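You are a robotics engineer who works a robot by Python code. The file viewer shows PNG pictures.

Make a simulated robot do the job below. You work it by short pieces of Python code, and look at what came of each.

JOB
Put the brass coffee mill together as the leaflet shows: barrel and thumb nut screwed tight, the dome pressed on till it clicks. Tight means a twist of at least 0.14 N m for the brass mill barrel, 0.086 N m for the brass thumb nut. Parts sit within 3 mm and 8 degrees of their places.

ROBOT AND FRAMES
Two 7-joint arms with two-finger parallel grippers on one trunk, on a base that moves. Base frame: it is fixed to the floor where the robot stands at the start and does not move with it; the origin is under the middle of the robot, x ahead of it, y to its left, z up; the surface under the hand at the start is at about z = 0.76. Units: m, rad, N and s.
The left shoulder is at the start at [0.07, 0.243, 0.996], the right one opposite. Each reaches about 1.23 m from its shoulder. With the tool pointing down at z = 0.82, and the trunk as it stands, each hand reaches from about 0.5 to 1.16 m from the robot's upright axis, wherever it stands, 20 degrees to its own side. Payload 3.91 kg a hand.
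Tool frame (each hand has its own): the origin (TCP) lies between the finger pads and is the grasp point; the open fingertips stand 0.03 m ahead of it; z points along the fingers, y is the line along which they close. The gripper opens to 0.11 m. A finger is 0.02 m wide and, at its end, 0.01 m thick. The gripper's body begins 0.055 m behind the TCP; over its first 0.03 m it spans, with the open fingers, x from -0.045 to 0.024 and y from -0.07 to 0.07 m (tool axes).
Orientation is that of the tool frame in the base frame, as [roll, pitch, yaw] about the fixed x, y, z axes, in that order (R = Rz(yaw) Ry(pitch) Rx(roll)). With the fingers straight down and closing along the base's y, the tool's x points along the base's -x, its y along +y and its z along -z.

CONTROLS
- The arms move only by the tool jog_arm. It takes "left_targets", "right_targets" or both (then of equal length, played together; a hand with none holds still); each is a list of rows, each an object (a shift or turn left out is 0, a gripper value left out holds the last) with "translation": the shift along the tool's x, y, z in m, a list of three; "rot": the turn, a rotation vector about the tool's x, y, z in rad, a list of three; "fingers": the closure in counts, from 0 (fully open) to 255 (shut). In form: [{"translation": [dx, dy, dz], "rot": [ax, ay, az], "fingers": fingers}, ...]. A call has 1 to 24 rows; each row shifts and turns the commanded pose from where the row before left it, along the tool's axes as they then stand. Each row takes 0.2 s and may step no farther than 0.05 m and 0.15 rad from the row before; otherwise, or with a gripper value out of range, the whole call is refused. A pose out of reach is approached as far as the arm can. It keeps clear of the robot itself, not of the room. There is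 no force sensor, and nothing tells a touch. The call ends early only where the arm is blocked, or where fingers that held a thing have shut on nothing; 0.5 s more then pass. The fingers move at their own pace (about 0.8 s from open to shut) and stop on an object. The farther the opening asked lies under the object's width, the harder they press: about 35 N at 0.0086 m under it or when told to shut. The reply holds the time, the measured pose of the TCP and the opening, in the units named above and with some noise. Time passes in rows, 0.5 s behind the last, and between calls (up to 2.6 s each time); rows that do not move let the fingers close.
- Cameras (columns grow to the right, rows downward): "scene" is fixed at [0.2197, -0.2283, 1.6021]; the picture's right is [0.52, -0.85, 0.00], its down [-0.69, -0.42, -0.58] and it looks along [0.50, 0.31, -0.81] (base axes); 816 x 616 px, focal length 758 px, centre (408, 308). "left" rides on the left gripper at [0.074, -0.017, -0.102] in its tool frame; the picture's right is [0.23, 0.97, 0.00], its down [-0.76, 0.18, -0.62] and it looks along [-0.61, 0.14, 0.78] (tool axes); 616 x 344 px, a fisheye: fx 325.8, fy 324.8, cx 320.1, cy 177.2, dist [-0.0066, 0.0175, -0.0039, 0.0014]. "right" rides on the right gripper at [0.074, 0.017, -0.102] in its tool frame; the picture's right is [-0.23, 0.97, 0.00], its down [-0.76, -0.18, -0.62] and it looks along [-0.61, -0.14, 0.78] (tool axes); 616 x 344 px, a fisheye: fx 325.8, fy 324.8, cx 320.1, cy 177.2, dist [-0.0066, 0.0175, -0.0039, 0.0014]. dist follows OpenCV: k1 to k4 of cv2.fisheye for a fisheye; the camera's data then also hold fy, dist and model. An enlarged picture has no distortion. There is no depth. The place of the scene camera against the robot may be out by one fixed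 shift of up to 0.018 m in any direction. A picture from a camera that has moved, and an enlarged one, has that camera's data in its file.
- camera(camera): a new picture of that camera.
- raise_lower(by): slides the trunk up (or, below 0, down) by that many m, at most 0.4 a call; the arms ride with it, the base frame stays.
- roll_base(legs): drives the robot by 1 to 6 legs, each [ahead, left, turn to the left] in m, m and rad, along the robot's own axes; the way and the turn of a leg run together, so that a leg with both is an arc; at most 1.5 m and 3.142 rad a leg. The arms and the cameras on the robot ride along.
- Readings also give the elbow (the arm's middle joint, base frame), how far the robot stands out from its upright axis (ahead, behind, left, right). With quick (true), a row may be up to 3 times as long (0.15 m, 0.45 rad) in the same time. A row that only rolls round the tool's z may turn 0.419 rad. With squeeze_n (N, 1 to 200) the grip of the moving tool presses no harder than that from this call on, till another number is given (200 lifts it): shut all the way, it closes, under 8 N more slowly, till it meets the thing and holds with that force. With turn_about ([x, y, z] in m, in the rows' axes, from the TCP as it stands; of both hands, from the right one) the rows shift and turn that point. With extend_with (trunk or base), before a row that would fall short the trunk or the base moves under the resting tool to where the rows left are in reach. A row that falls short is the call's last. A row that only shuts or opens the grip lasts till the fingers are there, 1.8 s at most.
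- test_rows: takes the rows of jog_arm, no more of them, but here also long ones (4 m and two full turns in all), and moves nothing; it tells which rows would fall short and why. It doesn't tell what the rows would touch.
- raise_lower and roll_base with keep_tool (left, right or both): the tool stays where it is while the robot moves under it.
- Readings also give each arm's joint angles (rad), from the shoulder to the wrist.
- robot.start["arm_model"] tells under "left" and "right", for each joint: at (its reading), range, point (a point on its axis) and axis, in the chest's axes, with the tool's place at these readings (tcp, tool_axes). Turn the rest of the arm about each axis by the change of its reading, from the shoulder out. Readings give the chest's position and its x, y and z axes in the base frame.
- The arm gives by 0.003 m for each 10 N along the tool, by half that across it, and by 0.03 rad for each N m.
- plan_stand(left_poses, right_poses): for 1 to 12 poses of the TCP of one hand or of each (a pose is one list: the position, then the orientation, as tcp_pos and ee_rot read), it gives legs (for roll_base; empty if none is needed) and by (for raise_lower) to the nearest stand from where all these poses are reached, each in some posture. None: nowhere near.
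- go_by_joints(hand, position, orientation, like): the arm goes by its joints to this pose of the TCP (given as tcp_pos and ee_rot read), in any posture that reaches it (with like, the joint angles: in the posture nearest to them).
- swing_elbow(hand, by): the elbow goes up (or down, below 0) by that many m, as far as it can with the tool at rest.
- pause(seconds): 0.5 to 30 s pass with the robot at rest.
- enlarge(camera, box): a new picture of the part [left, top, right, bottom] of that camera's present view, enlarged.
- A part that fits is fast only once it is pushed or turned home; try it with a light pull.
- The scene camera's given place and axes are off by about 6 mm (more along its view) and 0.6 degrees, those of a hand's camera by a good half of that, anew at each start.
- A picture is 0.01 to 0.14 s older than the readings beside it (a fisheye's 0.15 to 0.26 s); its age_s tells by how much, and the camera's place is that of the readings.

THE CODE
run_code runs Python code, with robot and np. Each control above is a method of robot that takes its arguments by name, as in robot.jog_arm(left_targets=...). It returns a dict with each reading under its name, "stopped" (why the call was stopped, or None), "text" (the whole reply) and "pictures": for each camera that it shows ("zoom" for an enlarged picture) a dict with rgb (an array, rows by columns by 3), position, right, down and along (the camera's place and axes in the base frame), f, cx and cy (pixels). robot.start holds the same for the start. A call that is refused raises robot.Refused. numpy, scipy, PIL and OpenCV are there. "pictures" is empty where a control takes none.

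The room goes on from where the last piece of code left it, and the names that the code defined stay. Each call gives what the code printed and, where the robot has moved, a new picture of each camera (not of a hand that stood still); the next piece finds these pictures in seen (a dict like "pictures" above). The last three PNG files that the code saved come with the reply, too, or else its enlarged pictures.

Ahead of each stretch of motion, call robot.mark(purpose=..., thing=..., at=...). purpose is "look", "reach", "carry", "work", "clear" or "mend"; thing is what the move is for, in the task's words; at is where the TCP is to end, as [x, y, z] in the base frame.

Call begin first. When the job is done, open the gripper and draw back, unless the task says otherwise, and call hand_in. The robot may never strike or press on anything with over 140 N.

Request:
begin()

```text
The code runs in /workdir/runs/start0.
time_s: 0.0
left_tcp_pos: [0.7713, 0.3945, 1.0266]
left_ee_rot: [3.14, -0.003, -3.14]
left_width: 0.1099
left_joint angles: [1.552, 0.97, -1.105, 1.702, 1.616, -2.012, 0.74]
left_elbow: [0.404, 0.6699, 1.0058]
right_tcp_pos: [0.6921, -0.2608, 1.0273]
right_ee_rot: [-3.141, -0.003, -3.141]
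right_width: 0.1097
right_joint angles: [1.545, 0.883, -1.079, 1.934, 1.724, -2.012, 1.08]
right_elbow: [0.4391, -0.6419, 1.0022]
trunk travel left (down, up): [-0.441, 0.499]
robot x, y, heading: [-0.0006, -0.0007, 0.004]
stands out: [0.838, 0.27, 0.766, 0.734]
chest position: [0.0092, 0.0, 0.9969]
chest axes: [[1.0, 0.0, -0.0094], [0.0, 1.0, -0.0006], [0.0094, 0.0006, 1.0]]
at 0 s; pictures: scene, right, left
```

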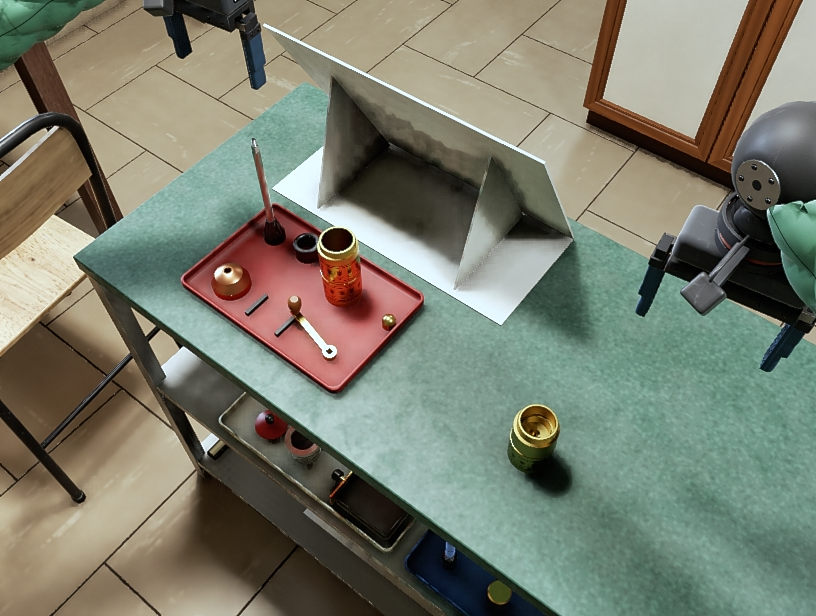

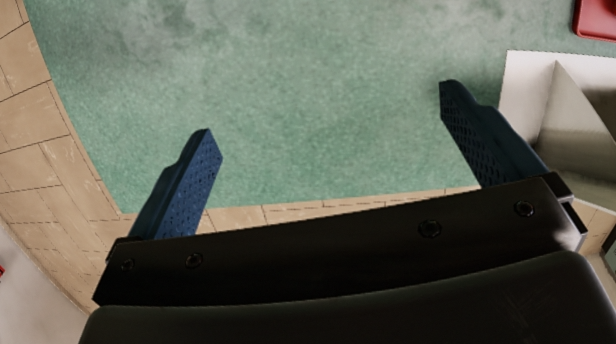

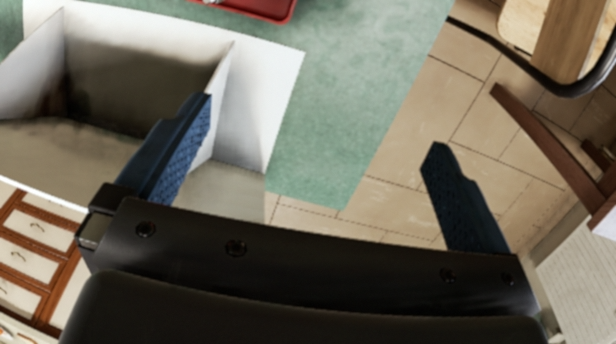

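```python
import json, cv2
from PIL import Image
print(robot.start.keys())
print(robot.start['text'])
print(robot.start['arm_model'])
for k,v in robot.start['pictures'].items():
    print(k,{a:(b if a!='rgb' else b.shape) for a,b in v.items()})
def zoom(cam,box,name=None):
    r=robot.enlarge(camera=cam,box=box)
    p=r['pictures']['zoom']
    if name: Image.fromarray(p['rgb']).save(name)
    return p
z1=zoom('scene',[170,120,440,400],'z1.png')
z2=zoom('scene',[480,385,600,505],'z2.png')
z3=zoom('scene',[240,0,600,340],'z3.png')
print({a:(b if a!='rgb' else b.shape) for a,b in z1.items()})
```

```text
dict_keys(['stopped', 'text', 'time_s', 'left_tcp_pos', 'left_ee_rot', 'left_width', 'left_joint angles', 'left_elbow', 'right_tcp_pos', 'right_ee_rot', 'right_width', 'right_joint angles', 'right_elbow', 'trunk travel left (down, up)', 'robot x, y, heading', 'stands out', 'chest position', 'chest axes', 'pictures', 'arm_model'])
time_s: 0.0
left_tcp_pos: [0.7713, 0.3945, 1.0266]
left_ee_rot: [3.14, -0.003, -3.14]
left_width: 0.1099
left_joint angles: [1.552, 0.97, -1.105, 1.702, 1.616, -2.012, 0.74]
left_elbow: [0.404, 0.6699, 1.0058]
right_tcp_pos: [0.6921, -0.2608, 1.0273]
right_ee_rot: [-3.141, -0.003, -3.141]
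right_width: 0.1097
right_joint angles: [1.545, 0.883, -1.079, 1.934, 1.724, -2.012, 1.08]
right_elbow: [0.4391, -0.6419, 1.0022]
trunk travel left (down, up): [-0.441, 0.499]
robot x, y, heading: [-0.0006, -0.0007, 0.004]
stands out: [0.838, 0.27, 0.766, 0.734]
chest position: [0.0092, 0.0, 0.9969]
chest axes: [[1.0, 0.0, -0.0094], [0.0, 1.0, -0.0006], [0.0094, 0.0006, 1.0]]
{'left': {'at': [1.5516, 0.97023, -1.10427, 1.70257, 1.616, -2.01306, 0.73915], 'range': [[-1.15192, 2.96706], [-0.40143, 2.56563], [-2.56563, 2.56563], [0.03491, 2.51327], [-2.86234, 2.86234], [-2.00713, 2.00713], [-3.00197, 3.00197]], 'point': [[0.0606, 0.1553, 0.0014], [0.0606, 0.2419, 0.0015], [0.1523, 0.3758, 0.0007], [0.3937, 0.6694, 0.0152], [0.5236, 0.6, 0.0873], [0.7479, 0.3933, 0.2363], [0.7488, 0.3933, 0.1813]], 'axis': [[0.0, -1.0, -0.0006], [0.0097, -0.0006, 1.0], [-0.565, -0.8251, 0.005], [0.3623, -0.2536, -0.8969], [-0.6606, 0.609, -0.4391], [-0.6732, -0.7394, -0.0126], [-0.0176, -0.001, 0.9998]], 'slides': [False, False, False, False, False, False, False], 'tcp': [0.7512, 0.3934, 0.0463], 'tool_axes': [[-0.9998, -0.0005, -0.0176], [-0.0006, 1.0, 0.0009], [0.0176, 0.001, -0.9998]]}, 'right': {'at': [1.54427, 0.88331, -1.07879, 1.9347, 1.72473, -2.01219, 1.08036], 'range': [[-1.15192, 2.96706], [-0.40143, 2.56563], [-2.56563, 2.56563], [0.03491, 2.51327], [-2.86234, 2.86234], [-2.00713, 2.00713], [-3.00197, 3.00197]], 'point': [[0.0606, -0.1565, 0.0012], [0.0606, -0.2431, 0.0012], [0.1635, -0.3685, -0.0007], [0.4293, -0.6403, 0.0122], [0.5272, -0.5323, 0.0874], [0.6692, -0.2616, 0.235], [0.6702, -0.2616, 0.18]], 'axis': [[0.0, -1.0, -0.0006], [-0.017, 0.0006, -0.9999], [0.6345, -0.7728, -0.0113], [-0.35, -0.3003, 0.8873], [0.4182, 0.7975, 0.4349], [0.882, -0.4711, 0.0158], [0.018, 0.0002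, -0.9998]], 'slides': [False, False, False, False, False, False, False], 'tcp': [0.6726, -0.2616, 0.045], 'tool_axes': [[-0.9998, 0.0, -0.018], [0.0, 1.0, 0.0002], [0.018, 0.0002, -0.9998]]}}
scene {'position': array([ 0.2197, -0.2283,  1.6021]), 'right': array([ 0.5225, -0.8527,  0.    ]), 'down': array([-0.6918, -0.4239, -0.5846]), 'along': array([ 0.4984,  0.3054, -0.8113]), 'f': 758.4, 'cx': 408.0, 'cy': 308.0, 'age_s': 0.125, 'rgb': (616, 816, 3)}
right {'position': array([ 0.6169, -0.2425,  1.129 ]), 'right': array([ 0.2284,  0.9735, -0.0012]), 'down': array([ 0.7623, -0.1781,  0.6224]), 'along': array([ 0.6057, -0.143 , -0.7828]), 'f': 325.8, 'cx': 320.1, 'cy': 177.2, 'fy': 324.8, 'dist': array([-0.0066,  0.0175, -0.0039,  0.0014]), 'model': 'fisheye', 'age_s': 0.199, 'rgb': (344, 616, 3)}
left {'position': array([0.6979, 0.3768, 1.1278]), 'right': array([-0.2289,  0.9734, -0.0011]), 'down': array([0.7615, 0.1798, 0.6228]), 'along': array([ 0.6065,  0.1417, -0.7823]), 'f': 325.8, 'cx': 320.1, 'cy': 177.2, 'fy': 324.8, 'dist': array([-0.0066,  0.0175, -0.0039,  0.0014]), 'model': 'fisheye', 'age_s': 0.214, 'rgb': (344, 616, 3)}
{'position': array([ 0.2197, -0.2283,  1.6021]), 'right': array([ 0.5225, -0.8527,  0.    ]), 'down': array([-0.6918, -0.4239, -0.5846]), 'along': array([ 0.4984,  0.3054, -0.8113]), 'f': 1668.4, 'cx': 634.6, 'cy': 413.6, 'age_s': 0.125, 'rgb': (616, 816, 3)}
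at 0 s; pictures: z1.png, z2.png, z3.png
```

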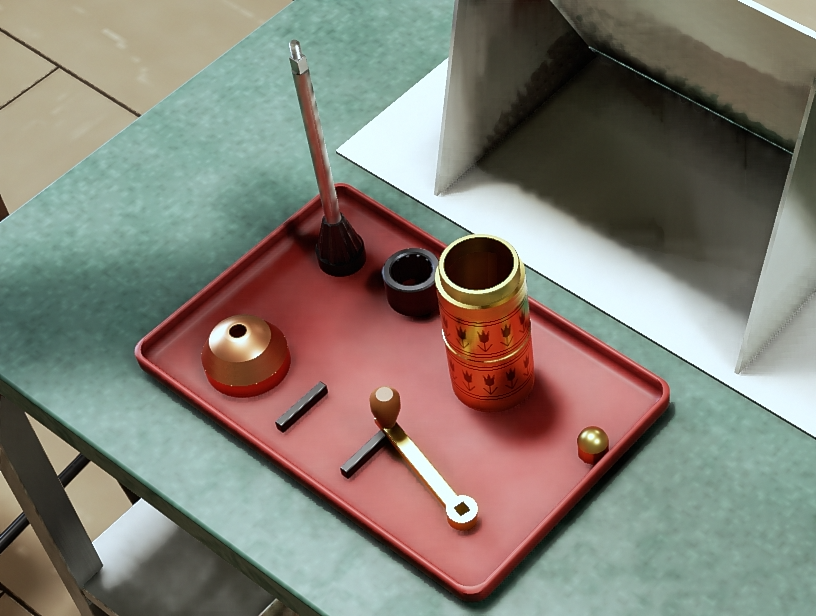

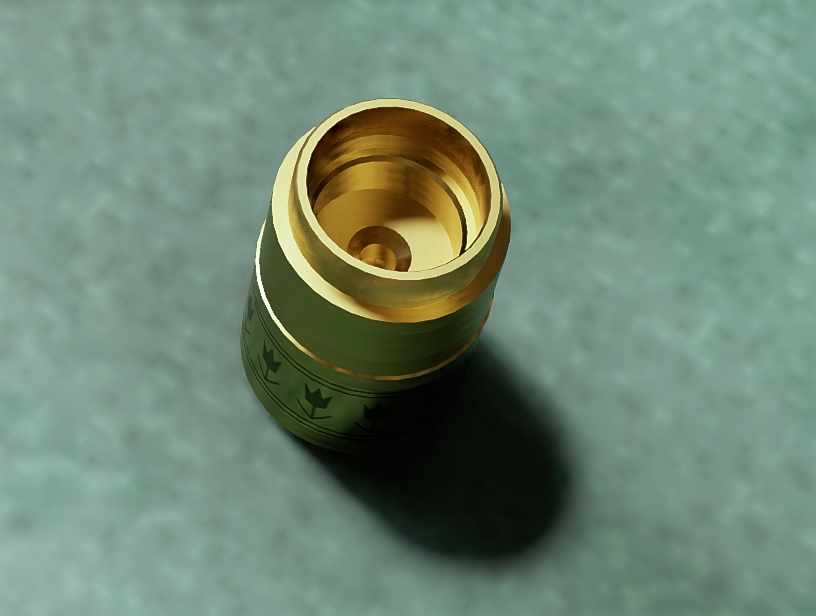

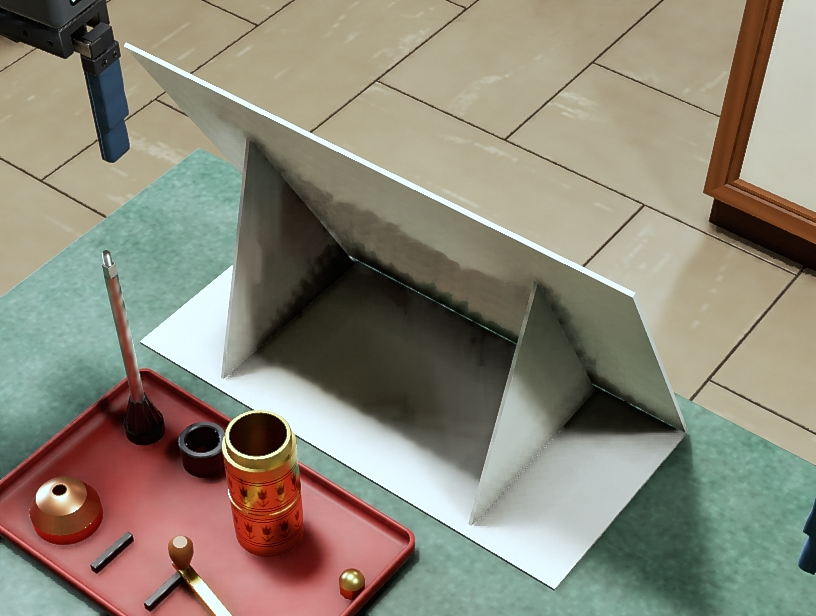

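```python
from scipy.spatial.transform import Rotation as Rot
np.set_printoptions(precision=4,suppress=True,linewidth=160)
def ray(p,u,v):
    if p.get('model')=='fisheye':
        K=np.array([[p['f'],0,p['cx']],[0,p['fy'],p['cy']],[0,0,1]])
        x,y=cv2.fisheye.undistortPoints(np.array([[[u,v]]],float),K,np.array(p['dist'],float))[0,0]
    else:
        x=(u-p['cx'])/p['f'];y=(v-p['cy'])/p.get('fy',p['f'])
    d=x*np.array(p['right'])+y*np.array(p['down'])+np.array(p['along'])
    return np.array(p['position']),d/np.linalg.norm(d)
def onz(p,u,v,z):
    o,d=ray(p,u,v);return o+d*(z-o[2])/d[2]
def proj(p,X):
    X=np.atleast_2d(X)-np.array(p['position'])
    c=np.stack([X@np.array(p['right']),X@np.array(p['down']),X@np.array(p['along'])],1)
    if p.get('model')=='fisheye':
        r=np.hypot(c[:,0],c[:,1]);th=np.arctan2(r,c[:,2]);k=p['dist']
        td=th*(1+k[0]*th**2+k[1]*th**4+k[2]*th**6+k[3]*th**8)
        s=td/np.maximum(r,1e-9)
        return np.stack([p['f']*c[:,0]*s+p['cx'],p['fy']*c[:,1]*s+p['cy']],1)
    return np.stack([p['f']*c[:,0]/c[:,2]+p['cx'],p.get('fy',p['f'])*c[:,1]/c[:,2]+p['cy']],1)
def tri(obs):
    A=np.zeros((3,3));b=np.zeros(3);rs=[]
    for p,u,v in obs:
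        o,d=ray(p,u,v);M=np.eye(3)-np.outer(d,d);A+=M;b+=M@o;rs.append((o,M))
    X=np.linalg.solve(A,b)
    return X,[float(np.linalg.norm(M@(X-o))) for o,M in rs]
S0=robot.start['pictures']['scene'];L0=robot.start['pictures']['left'];R0=robot.start['pictures']['right']
for n,(u,v) in dict(standNL=(273,188),standNR=(502,324),standFR=(572,238),trayNL=(181,279),trayNR=(335,393),trayFR=(425,298),trayFL=(275,203),tableNL=(75,256),tableFL=(304,83),cup=(528,455),barrel=(343,292),shaft=(274,236),ring=(306,254),dome=(231,286),nut=(388,326),hub=(329,354)).items():
    print(n,onz(S0,u,v,0.76))
print(tri([(S0,273,188),(L0,305,52)]))
print(tri([(S0,502,324),(R0,507,50)]))
print(tri([(S0,304,83),(L0,345,210)]))
for z in [0.9,0.92,0.94,0.96,0.98]:
    print(z,onz(S0,264,25,z),onz(S0,544,161,z))
za=zoom('scene',[230,130,330,270],'z1.png')
zb=zoom('scene',[200,250,350,370],'z2.png')
zc=zoom('scene',[285,215,405,340],'z3.png')
```

```text
standNL [0.8229 0.3859 0.76  ]
standNR [ 0.7806 -0.0333  0.76  ]
standFR [ 0.9705 -0.0502  0.76  ]
trayNL [0.613  0.3874 0.76  ]
trayNR [0.5756 0.0982 0.76  ]
trayFR [0.7638 0.0776 0.76  ]
trayFL [0.7991 0.3639 0.76  ]
tableNL [0.5652 0.5457 0.76  ]
tableFL [1.054  0.4953 0.76  ]
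cup [ 0.6268 -0.1479  0.76  ]
barrel [0.7132 0.18   0.76  ]
shaft [0.7453 0.3247 0.76  ]
ring [0.742  0.2643 0.76  ]
dome [0.6401 0.3195 0.76  ]
nut [0.6975 0.096  0.76  ]
hub [0.6195 0.1382 0.76  ]
(array([0.8102, 0.3811, 0.7692]), [0.006071152259092827, 0.006071152259092944])
(array([ 0.7489, -0.0468,  0.7957]), [0.007848453342772786, 0.007848453342772944])
(array([1.0554, 0.5007, 0.7505]), [0.00581195101751976, 0.005811951017519674])
0.9 [0.9978 0.5121 0.9   ] [0.9502 0.0077 0.9   ]
0.92 [0.9756 0.491  0.92  ] [0.9294 0.001  0.92  ]
0.94 [0.9534 0.4699 0.94  ] [ 0.9086 -0.0057  0.94  ]
0.96 [0.9313 0.4488 0.96  ] [ 0.8877 -0.0124  0.96  ]
0.98 [0.9091 0.4277 0.98  ] [ 0.8669 -0.0192  0.98  ]
at 0 s; pictures: z1.png, z2.png, z3.png
```

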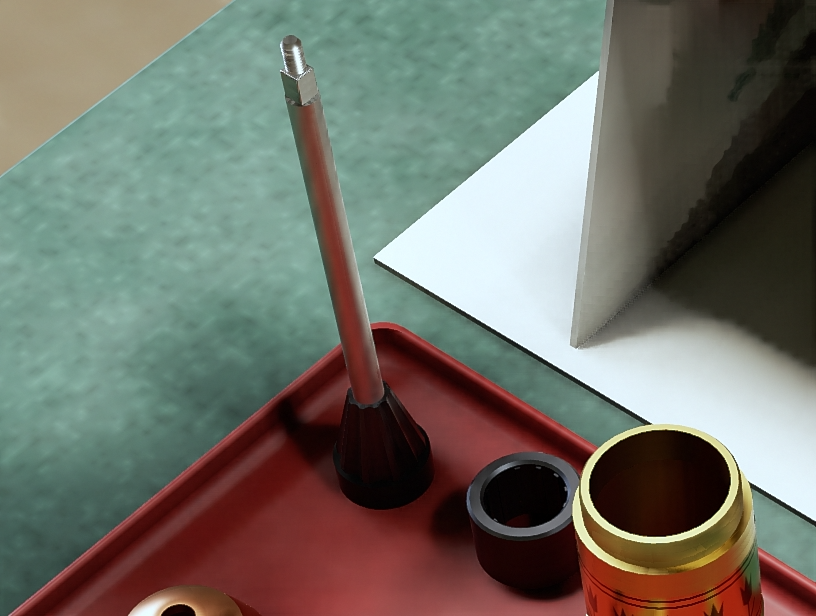

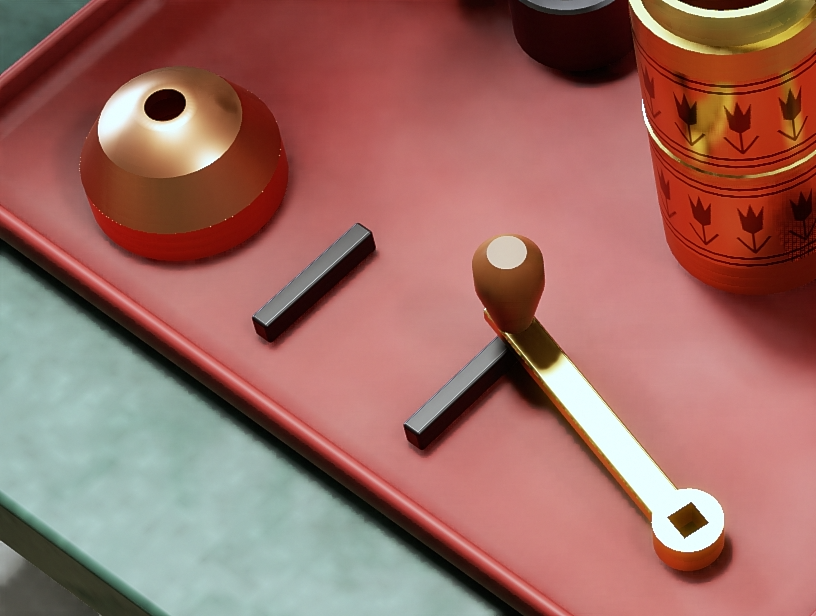

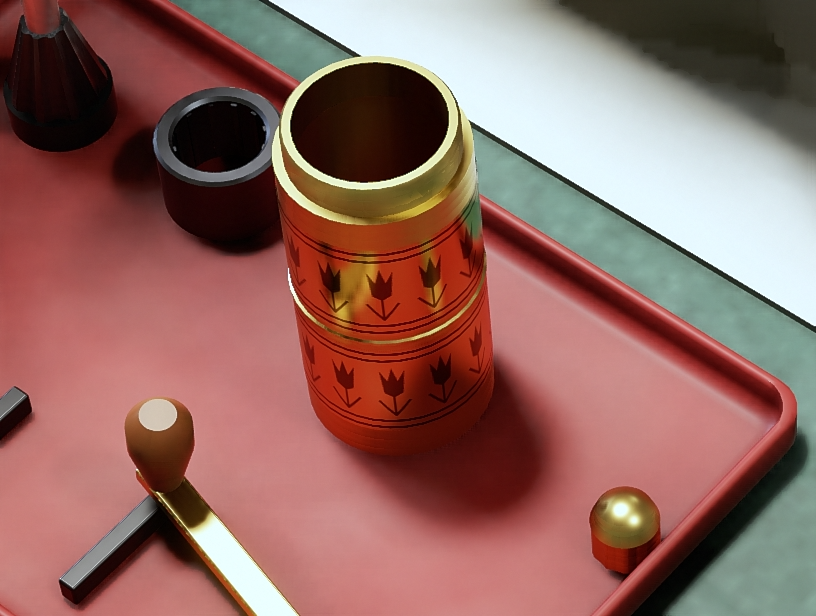

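```python
state={k:v for k,v in robot.start.items() if k not in('pictures','text','arm_model')}
def upd(r):
    for k,v in r.items():
        if k not in('pictures','text'): state[k]=v
    return r
def pose(h):
    return np.array(state[h+'_tcp_pos'],float),Rot.from_euler('xyz',state[h+'_ee_rot']).as_matrix()
Rdown=np.array([[-1,0,0],[0,1,0],[0,0,-1.]])
def Rz(a): return Rot.from_rotvec([0,0,a]).as_matrix()
def Ry(a): return Rot.from_rotvec([0,a,0]).as_matrix()
def Rx(a): return Rot.from_rotvec([a,0,0]).as_matrix()
rad=np.radians;deg=np.degrees
CAMT={}
for h,P in(('left',L0),('right',R0)):
    p,R=pose(h)
    CAMT[h]=dict(position=R.T@(P['position']-p),right=R.T@P['right'],down=R.T@P['down'],along=R.T@P['along'])
    print(h,CAMT[h])
def camat(h,p,R):
    c={k:v for k,v in (L0 if h=='left' else R0).items() if k!='rgb'}
    c['position']=p+R@CAMT[h]['position']
    for k in('right','down','along'): c[k]=R@CAMT[h][k]
    return c
maskL=np.zeros((344,616),np.uint8)
cv2.fillPoly(maskL,[np.array([(60,344),(75,225),(100,183),(118,180),(155,120),(195,90),(214,95),(212,135),(175,205),(440,248),(418,165),(435,140),(450,145),(485,195),(510,252),(530,258),(560,344)])],1)
TL,TR,BR,BL=map(np.array,[(0.865,0.385,1.02),(0.825,-0.033,1.02),(0.9705,-0.05,0.765),(1.01,0.37,0.765)])
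G=np.array([(TL*(1-a)+TR*a)*(1-b)+(BL*(1-a)+BR*a)*b for a in np.linspace(0,1,9) for b in np.linspace(0,1,7)])
nb=np.cross(TR-TL,BL-TL);nb/=np.linalg.norm(nb);print(nb)
res=[]
p0,R0_=pose('left')
for x in np.arange(0.95,1.16,0.05):
  for y in np.arange(0.15,0.5,0.05):
    for z in np.arange(1.03,1.35,0.05):
      for yaw in range(0,-181,-20):
        for tilt in (-30,-15,0,15,30):
          for tx in (-20,0,20):
            R=Rz(rad(yaw))@Rdown@Ry(rad(tilt))@Rx(rad(tx));p=np.array([x,y,z]);c=camat('left',p,R)
            uv=proj(c,G)
            if uv[:,0].min()<10 or uv[:,0].max()>605 or uv[:,1].min()<6 or uv[:,1].max()>340: continue
            if maskL[uv[:,1].astype(int),uv[:,0].astype(int)].any(): continue
            d=c['position']-G;d/=np.linalg.norm(d,axis=1)[:,None]
            ang=deg(np.arccos(d@nb)).max()
            if ang>58: continue
            res.append((np.linalg.norm(p-p0)+0.15*Rot.from_matrix(R0_.T@R).magnitude(),x,y,z,yaw,tilt,tx,ang))
res.sort()
for r in res[:15]: print(np.round(r,2))
```

```text
left {'position': array([ 0.0737, -0.0174, -0.101 ]), 'right': array([0.2273, 0.9738, 0.0033]), 'down': array([-0.7599,  0.1796, -0.6248]), 'along': array([-0.6091,  0.1395,  0.7807])}
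right {'position': array([ 0.0755,  0.0183, -0.1015]), 'right': array([-0.229 ,  0.9734, -0.0001]), 'down': array([-0.7603, -0.1789, -0.6246]), 'along': array([-0.608 , -0.1429,  0.7811])}
[ 0.8642 -0.0827  0.4963]
[  0.58   1.05   0.15   1.33 -20.    30.    20.    57.88]
[   0.96    1.15    0.4     1.33 -180.      0.    -20.     54.38]
at 0 s; pictures: none, as the robot has not moved
```

```python
AM=robot.start['arm_model']
def chest(dz=0):
    return np.array(state['chest position'])+[0,0,dz],np.array(state['chest axes']).T
def fk(h,q,dz=0,full=False):
    m=AM[h];R=np.eye(3);t=np.zeros(3);pts=[];axs=[]
    for i in range(7):
        a=np.array(m['axis'][i]);a=a/np.linalg.norm(a);p=np.array(m['point'][i])
        pts.append(R@p+t);axs.append(R@a)
        Ri=Rot.from_rotvec(a*(q[i]-m['at'][i])).as_matrix()
        t=R@(p-Ri@p)+t;R=R@Ri
    c,C=chest(dz)
    P=c+C@(R@np.array(m['tcp'])+t);RR=C@R@np.array(m['tool_axes']).T
    if full: return P,RR,np.array([c+C@p for p in pts]),np.array([C@a for a in axs])
    return P,RR
for h in('left','right'):
    P,R,pts,_=fk(h,state[h+'_joint angles'],full=True);print(h,P,pose(h)[0],Rot.from_matrix(R.T@pose(h)[1]).as_rotvec());print(pts)
def ik(h,p,R,q0=None,dz=0,n=80):
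    q=np.array(state[h+'_joint angles'] if q0 is None else q0,float);rg=np.array(AM[h]['range'])
    for it in range(n):
        P,RR,pts,axs=fk(h,q,dz,True)
        e=np.r_[p-P,0.3*Rot.from_matrix(R@RR.T).as_rotvec()]
        if np.linalg.norm(e)<2e-4: break
        J=np.vstack([np.cross(axs,P-pts).T,0.3*axs.T])
        w=np.ones(7)
        for k in range(2):
            Jw=J*w
            dq=w*(Jw.T@np.linalg.solve(Jw@Jw.T+1e-4*np.eye(6),e))
            bad=((q<=rg[:,0]+1e-3)&(dq<0))|((q>=rg[:,1]-1e-3)&(dq>0))
            if not bad.any():break
            w[bad]=0
        s=np.abs(dq).max()
        if s>0.25:dq*=0.25/s
        q=np.clip(q+dq,rg[:,0],rg[:,1])
    return q,np.linalg.norm(e)
maskR=np.zeros((344,616),np.uint8)
cv2.fillPoly(maskR,[np.array([(70,344),(95,285),(112,238),(128,235),(160,168),(195,125),(212,128),(225,160),(200,228),(480,185),(438,115),(438,78),(460,80),(500,108),(550,168),(570,175),(616,290),(616,344)])],1)
res=[]
rng=np.random.default_rng(0)
for h,mask in(('left',maskL),('right',maskR)):
    p0,R0_=pose(h);res=[]
    for i in range(60000):
        p=rng.uniform([0.85,0.1 if h=='left' else -0.3,1.0],[1.2,0.6 if h=='left' else 0.25,1.35])
        yaw=rng.uniform(-190,20)*(1 if h=='left' else -1);tilt=rng.uniform(-60,45);tx=rng.uniform(-45,45)
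        R=Rz(rad(yaw))@Rdown@Ry(rad(tilt))@Rx(rad(tx));c=camat(h,p,R)
        uv=proj(c,G)
        if uv[:,0].min()<10 or uv[:,0].max()>605 or uv[:,1].min()<4 or uv[:,1].max()>340: continue
        if mask[uv[:,1].astype(int),uv[:,0].astype(int)].sum()>0: continue
        d=c['position']-G;d/=np.linalg.norm(d,axis=1)[:,None]
        ang=deg(np.arccos(d@nb)).max()
        if ang>66: continue
        res.append((np.linalg.norm(p-p0)+0.1*Rot.from_matrix(R0_.T@R).magnitude(),*p,yaw,tilt,tx,ang))
    res.sort();print(h,len(res));k=0
    for r in res[:200]:
        R=Rz(rad(r[4]))@Rdown@Ry(rad(r[5]))@Rx(rad(r[6]))
        q,e=ik(h,np.array(r[1:4]),R,dz=0.25,n=40)
        if e<1e-3:
            print(np.round(r,2),np.round(q,2));k+=1
            if k>10:break
```

```text
left [0.7612 0.3933 1.0358] [0.7713 0.3945 1.0266] [-0.0018  0.0116  0.0001]
[[0.0698 0.1553 0.9976]
 [0.0698 0.2419 0.9977]
 [0.1615 0.3758 0.996 ]
 [0.4031 0.6693 1.0081]
 [0.5338 0.6    1.079 ]
 [0.7596 0.3934 1.2259]
 [0.76   0.3934 1.1709]]
right [ 0.6826 -0.2616  1.0361] [ 0.6921 -0.2608  1.0273] [ 0.0002  0.0126 -0.0009]
[[ 0.0698 -0.1565  0.9976]
 [ 0.0698 -0.2431  0.9977]
 [ 0.1727 -0.3685  0.995 ]
 [ 0.4387 -0.6402  1.0057]
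 [ 0.5373 -0.5322  1.08  ]
 [ 0.6808 -0.2614  1.2262]
 [ 0.6813 -0.2615  1.1711]]
left 36
[   0.67    1.06    0.38    1.26 -167.84    5.55  -15.67   61.16] [ 1.64  0.51 -1.18  0.72  1.5  -1.69 -2.72]
right 28
[  0.69   1.01  -0.19   1.32 143.18  -7.    21.17  64.02] [ 1.61  0.44 -1.07  1.    1.56 -1.73 -1.9 ]
[  0.73   1.02  -0.23   1.3  170.35   8.13  38.2   63.14] [ 1.52  0.54 -1.    1.04  1.71 -1.52 -2.51]
at 0 s; pictures: none, as the robot has not moved
```

```python
def vis(h,p,R):
    c=camat(h,p,R);uv=proj(c,G);mask=maskL if h=='left' else maskR
    ins=(uv[:,0]>4)&(uv[:,0]<611)&(uv[:,1]>2)&(uv[:,1]<340)
    hid=np.zeros(len(G),bool);hid[ins]=mask[uv[ins,1].astype(int),uv[ins,0].astype(int)]>0
    d=c['position']-G;d/=np.linalg.norm(d,axis=1)[:,None]
    return (~ins).sum(),hid.sum(),deg(np.arccos(d@nb)).max(),deg(np.arccos(d@nb)).mean()
res=[]
p0,R0_=pose('left')
for i in range(40000):
    p=rng.uniform([0.98,0.2,1.1],[1.15,0.48,1.3]);yaw=rng.uniform(-200,-130);tilt=rng.uniform(-20,25);tx=rng.uniform(-35,10)
    R=Rz(rad(yaw))@Rdown@Ry(rad(tilt))@Rx(rad(tx))
    a,b,am,av=vis('left',p,R)
    if a==0 and b==0: res.append((am,*p,yaw,tilt,tx,av))
res.sort();k=0
for r in res:
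    R=Rz(rad(r[4]))@Rdown@Ry(rad(r[5]))@Rx(rad(r[6]))
    q,e=ik('left',np.array(r[1:4]),R,q0=[1.6,0.5,-1.15,0.8,-1.6,1.7,0.4],dz=0.22,n=40)
    if e<1e-3 and q[3]>0.6:
        print(np.round(r,2),np.round(q,2));k+=1
        if k>10:break
```

```text
[  59.86    1.03    0.36    1.26 -197.52    4.35  -18.3    46.69] [ 1.66  0.48 -1.15  0.68 -1.55  1.88 -0.05]
[  60.03    1.01    0.32    1.25 -196.45    4.01  -13.34   46.73] [ 1.63  0.53 -1.17  0.89 -1.57  1.85  0.11]
[  61.39    1.      0.36    1.24 -199.18    2.99   -5.97   48.24] [ 1.64  0.57 -1.23  0.94 -1.65  1.86  0.04]
[  61.39    1.03    0.4     1.29 -199.83   12.85  -20.91   49.67] [ 1.67  0.53 -1.1   0.68 -1.52  1.82 -0.15]
[  61.54    1.01    0.35    1.28 -191.52    6.06  -13.41   49.54] [ 1.66  0.56 -1.16  0.89 -1.58  1.84  0.16]
[  62.62    0.99    0.36    1.28 -194.21    6.75  -10.44   51.03] [ 1.66  0.6  -1.17  0.96 -1.6   1.84  0.14]
[  63.09    1.      0.41    1.28 -195.02    5.68  -13.05   51.6 ] [ 1.67  0.59 -1.17  0.84 -1.59  1.87  0.02]
[  63.45    1.02    0.44    1.26 -194.31    5.78  -20.8    51.84] [ 1.66  0.55 -1.13  0.63 -1.54  1.87 -0.1 ]
[  63.48    1.02    0.42    1.22 -194.79    5.81  -23.64   51.  ] [ 1.6   0.56 -1.11  0.69 -1.5   1.84 -0.08]
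[  63.71    1.03    0.43    1.21 -195.54   12.23  -33.04   51.18] [ 1.56  0.55 -1.02  0.61 -1.41  1.79 -0.18]
[  64.2     1.02    0.45    1.24 -193.71    5.97  -20.72   52.63] [ 1.64  0.57 -1.13  0.65 -1.54  1.85 -0.1 ]
at 0 s; pictures: none, as the robot has not moved
```

```python
def eul(R): return Rot.from_matrix(R).as_euler('xyz').tolist()
def show(h=None):
    for hh in (['left','right'] if h is None else [h]):
        print(hh,state[hh+'_tcp_pos'],state[hh+'_ee_rot'],'w',state[hh+'_width'],'q',state[hh+'_joint angles'],'elb',state[hh+'_elbow'])
    print('t',state['time_s'],'stopped',state['stopped'],'chest',state['chest position'])
pl=np.array([1.01,0.33,1.25]);Rl=Rz(rad(-196))@Rdown@Ry(rad(4))@Rx(rad(-14))
print(vis('left',pl,Rl))
ql,e=ik('left',pl,Rl,q0=[1.6,0.5,-1.15,0.8,-1.6,1.7,0.4],dz=0.22);print(ql,e)
robot.mark(purpose='look',thing='leaflet',at=pl.tolist())
upd(robot.raise_lower(by=0.22));show()
try:
    r=upd(robot.go_by_joints(hand='left',position=pl.tolist(),orientation=eul(Rl),like=ql.tolist()));print(r['text'])
except robot.Refused as ex: print('refused',ex)
```

```text
(np.int64(0), np.int64(0), np.float64(60.246584203295555), np.float64(47.02806740627868))
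[ 1.6346  0.5284 -1.1654  0.8703 -1.5673  1.853   0.1002] 0.00018349771834393533
left [0.7718, 0.3942, 1.2451] [-3.141, -0.003, -3.14] w 0.1099 q [1.55, 0.972, -1.103, 1.707, 1.618, -2.014, 0.742] elb [0.4005, 0.6713, 1.2286]
right [0.6929, -0.2606, 1.2466] [-3.141, -0.003, -3.141] w 0.1097 q [1.546, 0.887, -1.08, 1.937, 1.728, -2.012, 1.082] elb [0.4406, -0.641, 1.2241]
t 3.1 stopped None chest [0.0115, -0.0001, 1.2144]
time_s: 10.3
left_tcp_pos: [1.0102, 0.33, 1.2495]
left_ee_rot: [2.899, -0.07, -0.279]
left_width: 0.1099
left_joint angles: [1.691, 0.572, -1.286, 0.934, -1.461, 1.808, 0.133]
left_elbow: [0.5393, 0.5041, 1.2836]
right_tcp_pos: [0.6926, -0.2614, 1.2483]
right_ee_rot: [-3.141, -0.003, -3.141]
right_width: 0.1097
right_joint angles: [1.548, 0.887, -1.079, 1.943, 1.731, -2.012, 1.087]
right_elbow: [0.4364, -0.6423, 1.2232]
trunk travel left (down, up): [-0.661, 0.279]
robot x, y, heading: [-0.0006, -0.0007, 0.004]
stands out: [1.111, 0.27, 0.592, 0.737]
chest position: [0.0137, -0.0002, 1.2143]
chest axes: [[0.9999, 0.0, -0.0109], [0.0, 1.0, 0.0003], [0.0109, -0.0003, 0.9999]]
at 10 s; pictures: scene, right, left
```

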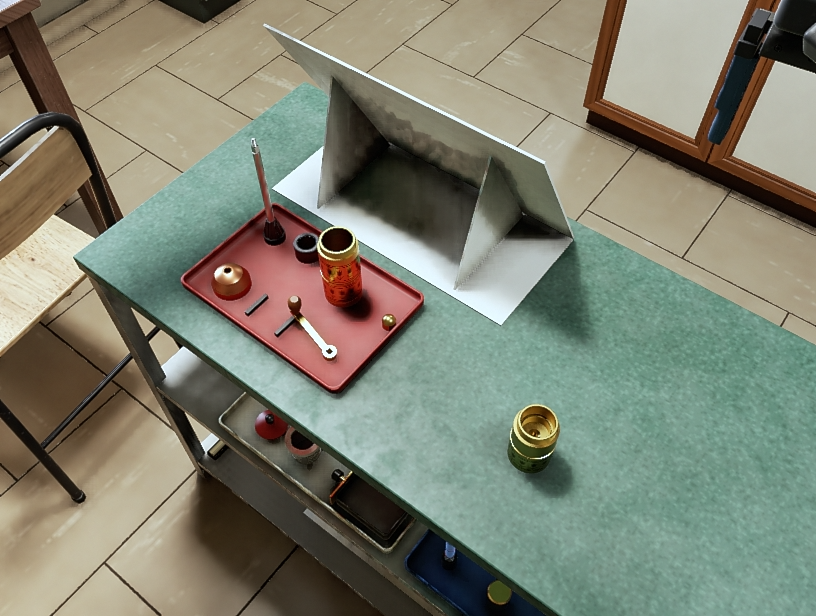

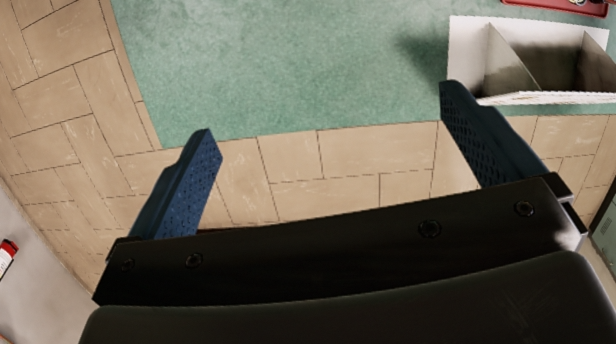

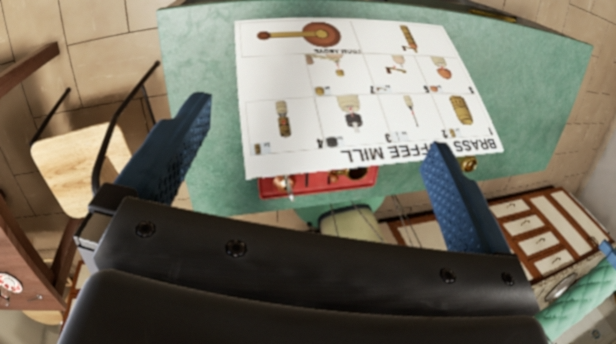

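```python
L1=seen['left'];R1=seen['right'];S1=seen['scene']
cor=[(498,150),(246,179),(235,19),(443,24)]  # TL,TR,BR,BL as read
def warp_leaf(p,W=2100,H=1485):
    src=[]
    for u,v in cor:
        o,d=ray(L1,u,v);src.append(proj(p,np.array(p['position'])+d)[0])
    M=cv2.getPerspectiveTransform(np.float32(src),np.float32([(0,0),(W,0),(W,H),(0,H)]))
    return cv2.warpPerspective(p['rgb'],M,(W,H),flags=cv2.INTER_CUBIC),cv2.warpPerspective(np.ones(p['rgb'].shape[:2],np.uint8),M,(W,H),flags=cv2.INTER_NEAREST)
acc=np.zeros((1485,2100,3));wt=np.zeros((1485,2100))
tiles=[]
for v in range(10,170,40):
    for u in range(225,470,70):
        p=zoom('left',[u,v,u+100,v+56]);tiles.append(p)
        im,m=warp_leaf(p);m=cv2.distanceTransform(cv2.erode(m,np.ones((9,9),np.uint8)),cv2.DIST_L2,3).clip(0,200)
        acc+=im*m[...,None];wt+=m
leaf=(acc/np.maximum(wt,1e-6)[...,None]).clip(0,255).astype(np.uint8)
Image.fromarray(leaf).resize((1400,990)).save('leaf.png')
Image.fromarray(leaf[130:1050,:1070]).save('leafa.png')
Image.fromarray(leaf[130:1050,1030:]).save('leafb.png')
```

```text
at 10 s; pictures: leaf.png, leafa.png, leafb.png
```

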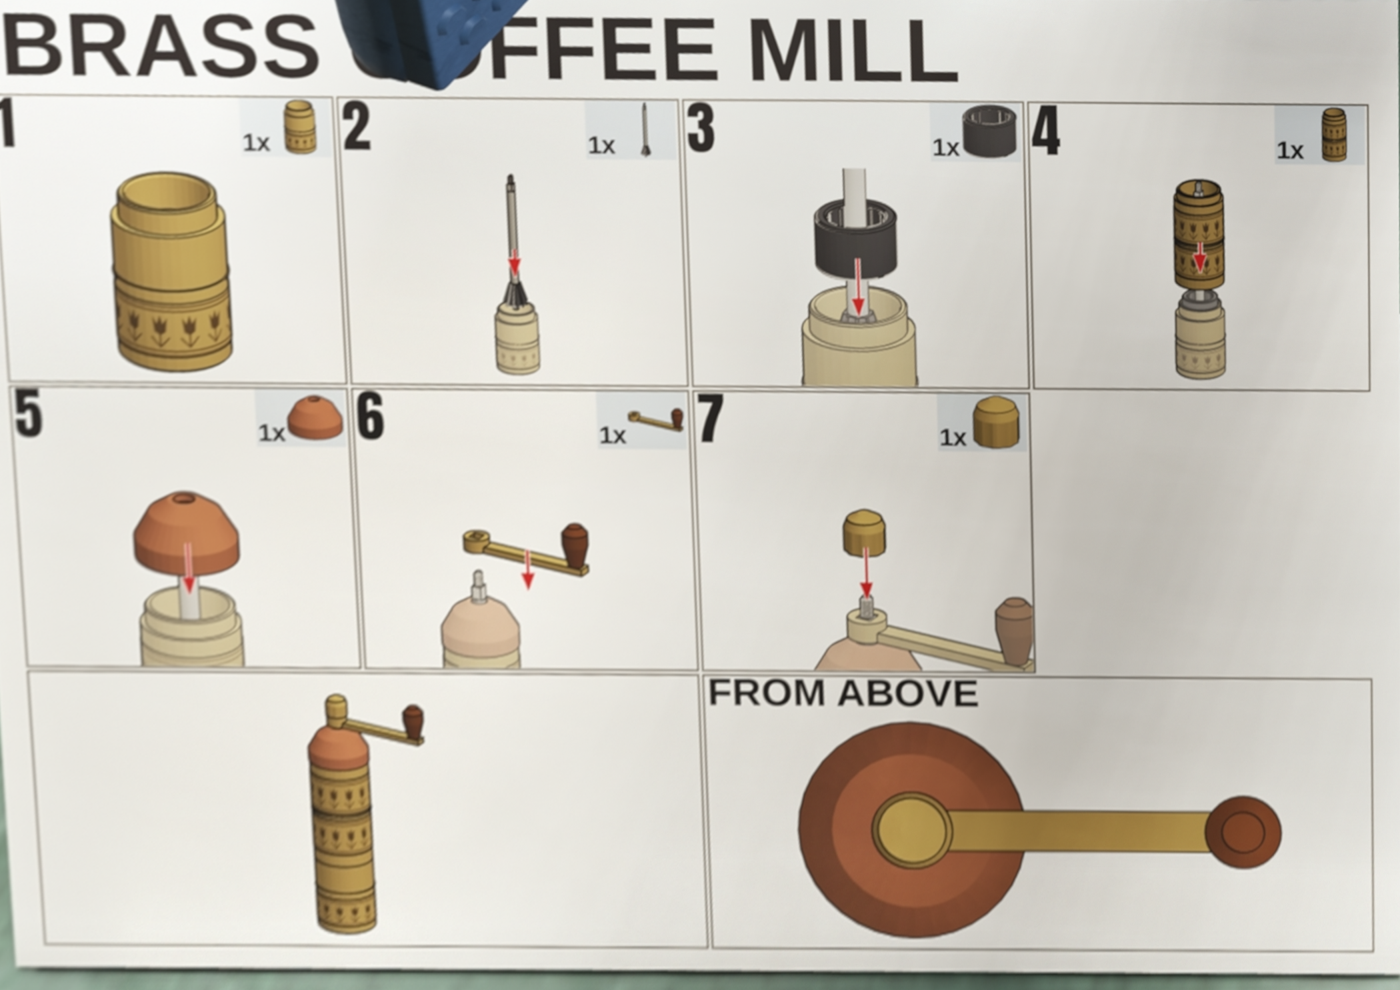

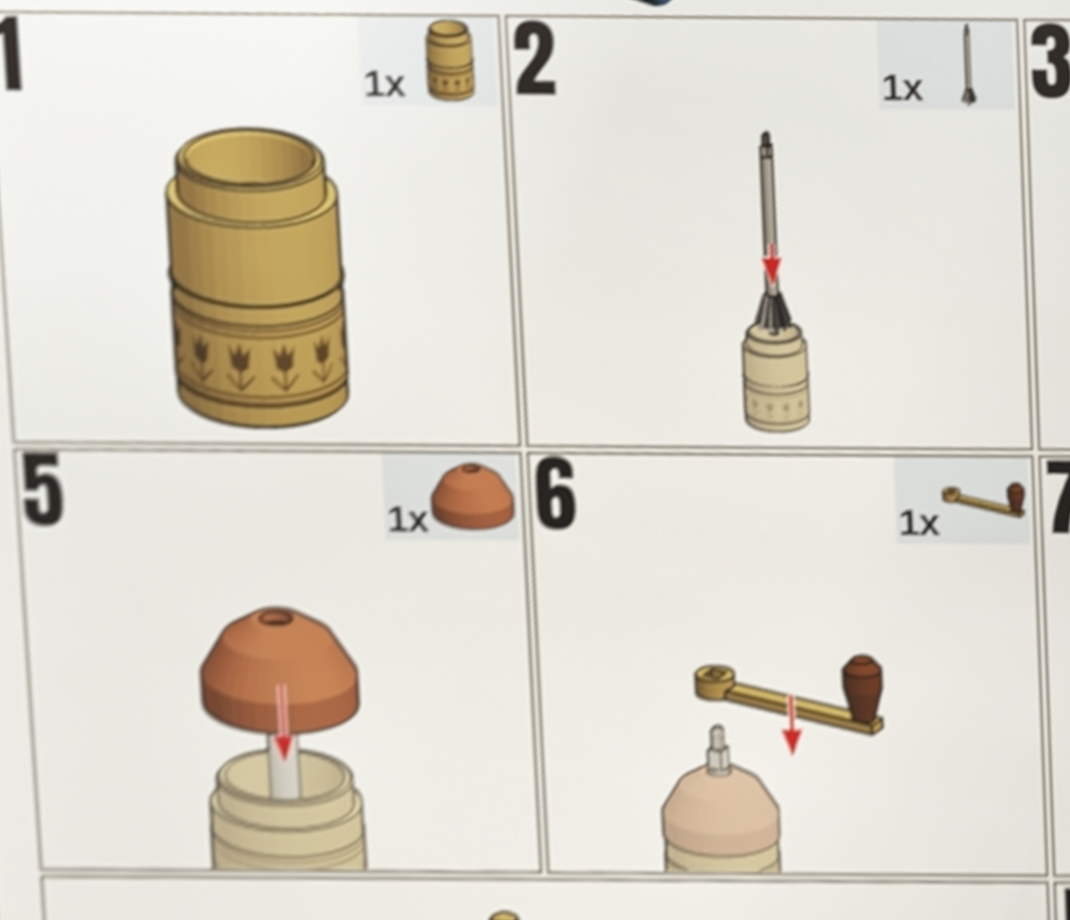

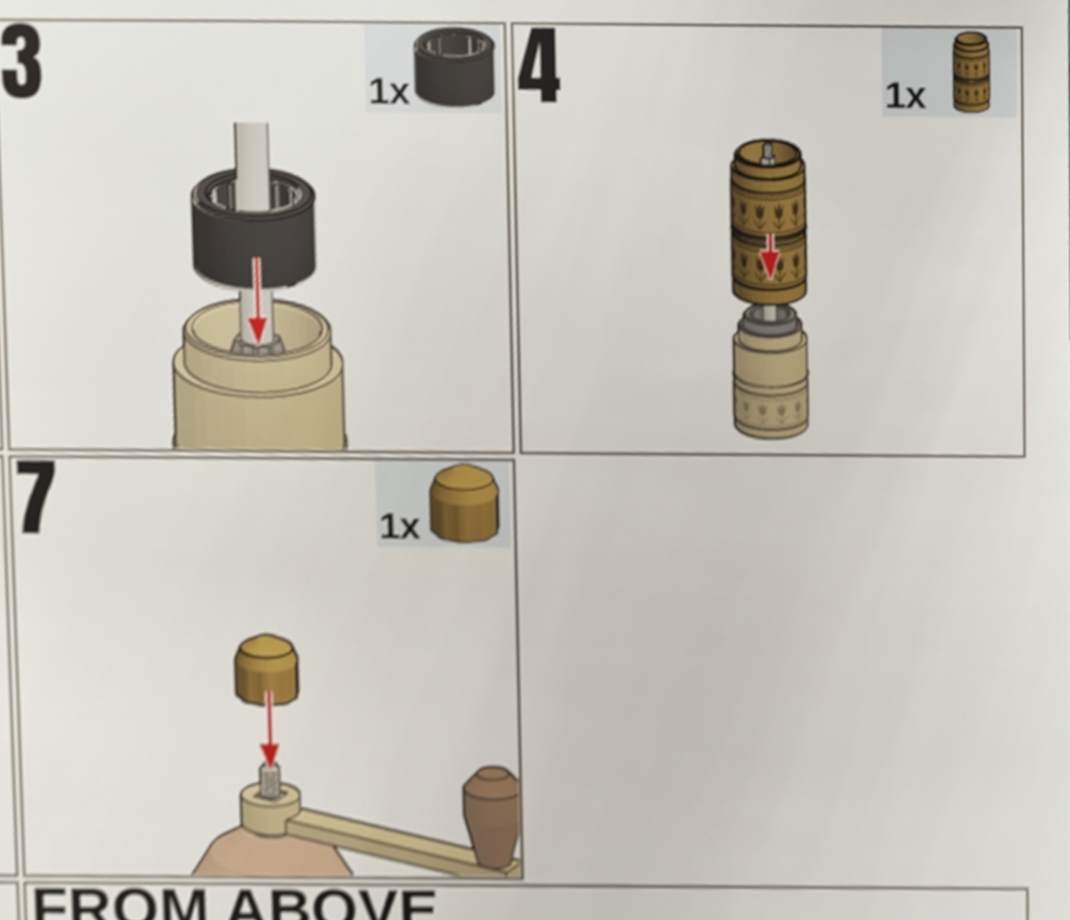

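```python
zr=zoom('scene',[280,225,330,270])
a=cv2.resize(leaf[150:580,1130:1540],None,fx=1.43,fy=1.43,interpolation=cv2.INTER_CUBIC)
b=cv2.resize(leaf[150:250,1390:1540],None,fx=4,fy=4,interpolation=cv2.INTER_CUBIC)
c=cv2.resize(leaf[400:580,1720:1880],None,fx=3.4,fy=3.4,interpolation=cv2.INTER_CUBIC)
W=np.zeros((1230,1410,3),np.uint8);W[:616,:816]=zr['rgb'];W[:a.shape[0],816:816+a.shape[1]]=a;W[616:616+400,:600]=b;W[616:616+c.shape[0],700:700+c.shape[1]]=c
Image.fromarray(W).save('z1.png')
zl1=zoom('left',[255,145,385,215],'z2.png');print(zl1['rgb'].shape,zl1['f'])
zl2=zoom('left',[440,145,500,180],'z3.png');print(zl2['f'])
```

```text
(616, 616, 3) 1516.8
2297.9
at 10 s; pictures: z1.png, z2.png, z3.png
```

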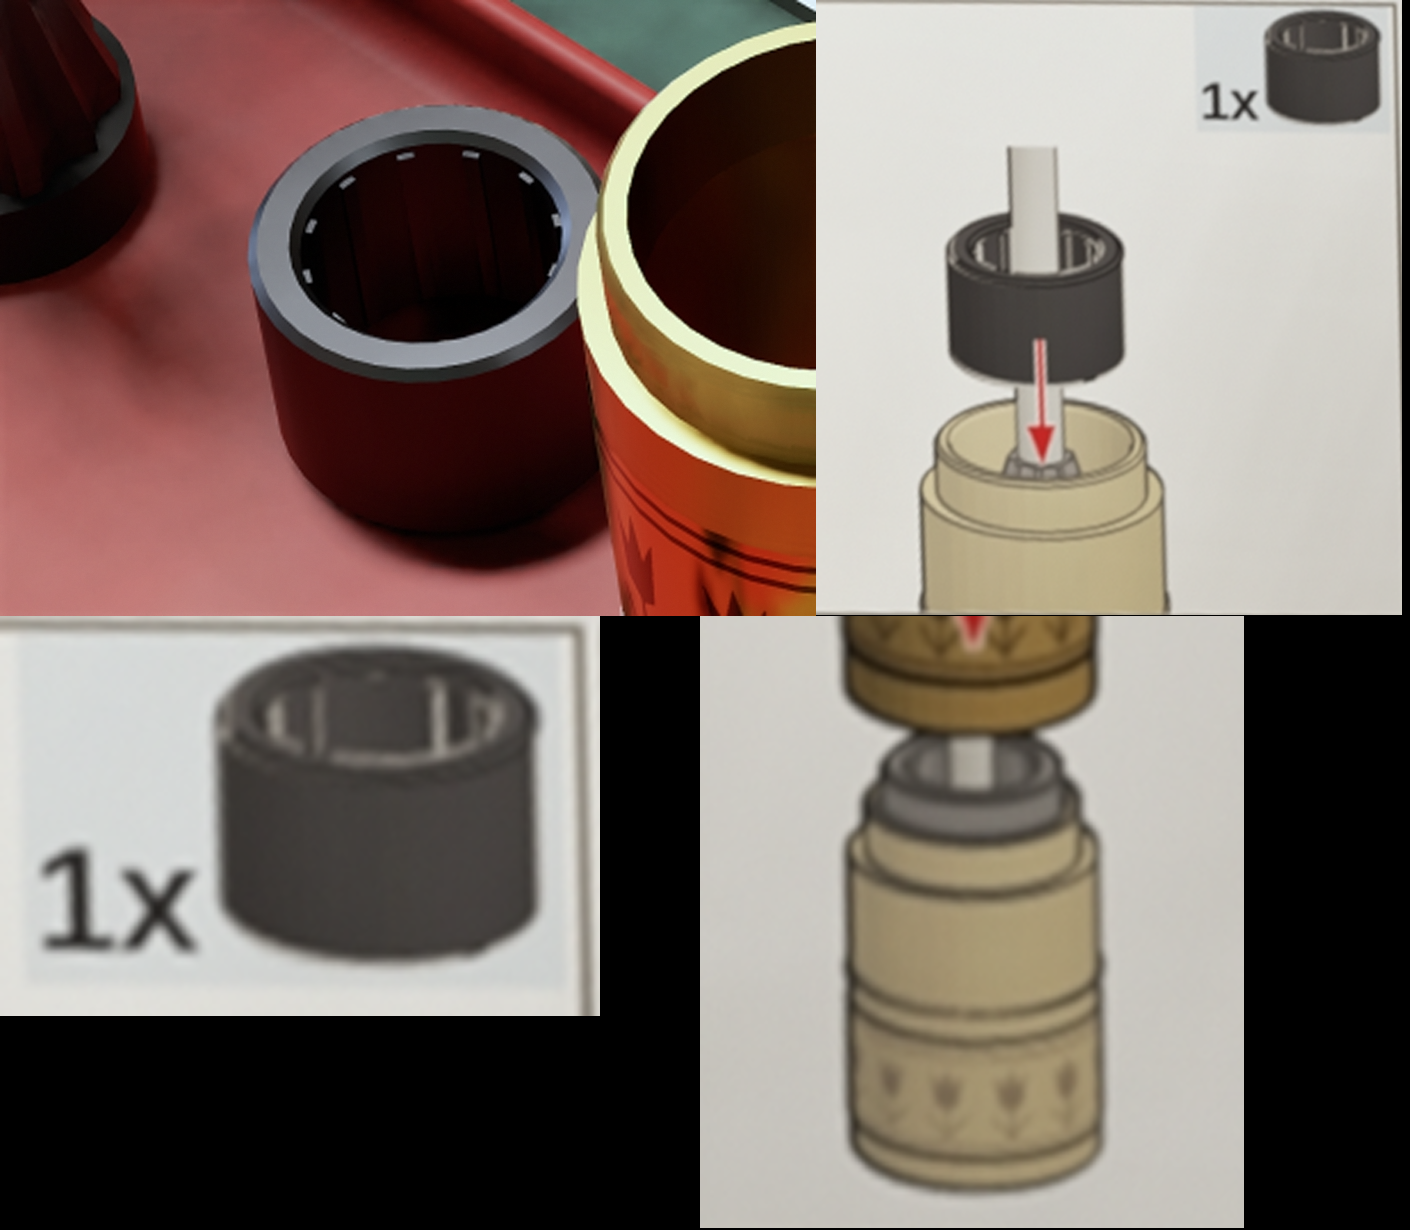

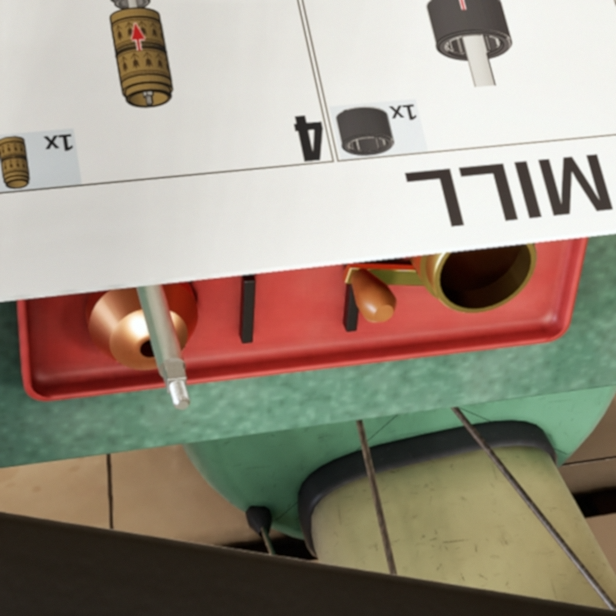

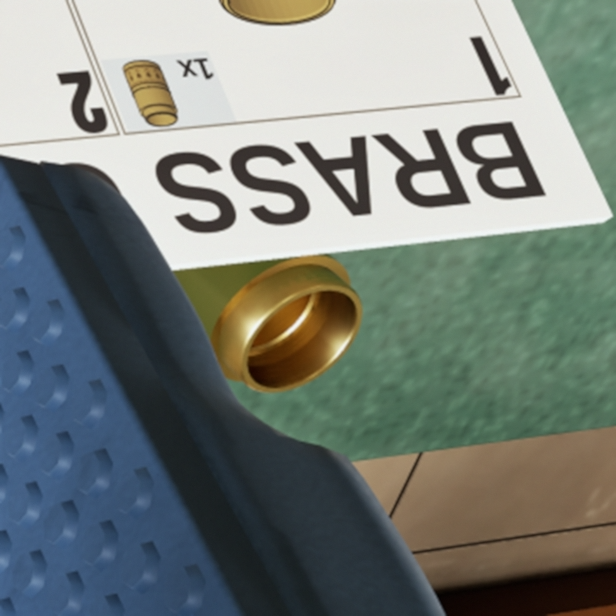

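```python
pts={'tip':[(za,291,39),(zl1,182,403)],'knob':[(zb,507,252),(zl1,377,312)],'barrel':[(zc,370,122),(zl1,484,268)],'dome':[(zb,165,104),(zl1,151,348)],'cup':[(z2,398,188),(zl2,302,335)],'bar1':[(zb,260,322),(zl1,246,341)],'bar2':[(zb,412,431),(zl1,350,330)],
'TL':[(z3,125,45),(L1,246,179)],'TR':[(z3,634,294),(zl2,607,219)]}
for k,o in pts.items(): print(k,*tri(o))
for t in tiles[:8]: print(t['position'],t['along'],t['f'],t['cx'],t['cy'])
for i in range(4):
    r=robot.camera(camera='left');p=r['pictures']['left'];print(p['position'],p['right'],p['down'],p['along'],r.get('left_tcp_pos'))
print(r['text'],r.keys())
for h,P in(('left',L1),('right',R1)):
    p,R=pose(h)
    print(h,R.T@(P['position']-p),R.T@P['right'],R.T@P['down'],R.T@P['along'])
f1=zoom('left',[160,80,240,150],'z1.png');f2=zoom('left',[405,130,485,200],'z2.png')
f3=zoom('right',[160,115,240,185]);f4=zoom('right',[420,70,500,140])
Image.fromarray(np.hstack([f3['rgb'],f4['rgb']])).save('z3.png')
```

```text
tip [0.7342 0.3153 0.9601] [0.00236437461225646, 0.002364374612256456]
knob [0.636  0.204  0.8166] [0.0046259525985808845, 0.004625952598580819]
barrel [0.7032 0.1762 0.883 ] [0.0038268726174787745, 0.003826872617478804]
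dome [0.6339 0.3122 0.8076] [0.002776812453889963, 0.002776812453889949]
cup [ 0.6208 -0.1439  0.8502] [0.005792555990471697, 0.005792555990471783]
bar1 [0.604  0.2633 0.7811] [0.003234404593532208, 0.0032344045935321845]
bar2 [0.5972 0.2096 0.7809] [0.003789793771861328, 0.003789793771861356]
TL [0.8502 0.3747 1.0333] [0.002212169248301666, 0.0022121692483016847]
TR [ 0.8048 -0.0346  1.0327] [0.006203304661793363, 0.006203304661793268]
[1.0863 0.351  1.3504] [-0.6233 -0.159  -0.7656] 1769.9 586.6 1140.9
[1.0863 0.351  1.3504] [-0.6233 -0.159  -0.7656] 1797.6 152.4 1148.3
[1.0863 0.351  1.3504] [-0.6233 -0.159  -0.7656] 1603.2 -231.6 1086.4
[1.0863 0.351  1.3504] [-0.6233 -0.159  -0.7656] 1269.6 -488.0 975.4
[1.0863 0.351  1.3504] [-0.6233 -0.159  -0.7656] 1845.8 586.1 906.9
[1.0863 0.351  1.3504] [-0.6233 -0.159  -0.7656] 1875.9 152.3 912.5
[1.0863 0.351  1.3504] [-0.6233 -0.159  -0.7656] 1691.8 -239.0 874.0
[1.0863 0.351  1.3504] [-0.6233 -0.159  -0.7656] 1362.5 -510.9 800.9
[1.0863 0.351  1.3504] [-0.0574 -0.9671  0.2476] [-0.7799  0.1983  0.5937] [-0.6233 -0.159  -0.7656] None
[1.0863 0.351  1.3504] [-0.0574 -0.9671  0.2476] [-0.7799  0.1983  0.5937] [-0.6233 -0.159  -0.7656] None
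[1.0863 0.351  1.3504] [-0.0574 -0.9671  0.2476] [-0.7799  0.1983  0.5937] [-0.6233 -0.159  -0.7656] None
[1.0863 0.351  1.3504] [-0.0574 -0.9671  0.2476] [-0.7799  0.1983  0.5937] [-0.6233 -0.159  -0.7656] None
taken dict_keys(['stopped', 'text', 'taken', 'pictures'])
left [ 0.0743 -0.0169 -0.103 ] [0.228  0.9736 0.0017] [-0.7609  0.1792 -0.6237] [-0.6076  0.1409  0.7816]
right [ 0.0752  0.0174 -0.0999] [-0.2283  0.9736  0.0005] [-0.7609 -0.1781 -0.624 ] [-0.6074 -0.1428  0.7815]
at 10 s; pictures: z1.png, z2.png, z3.png
```

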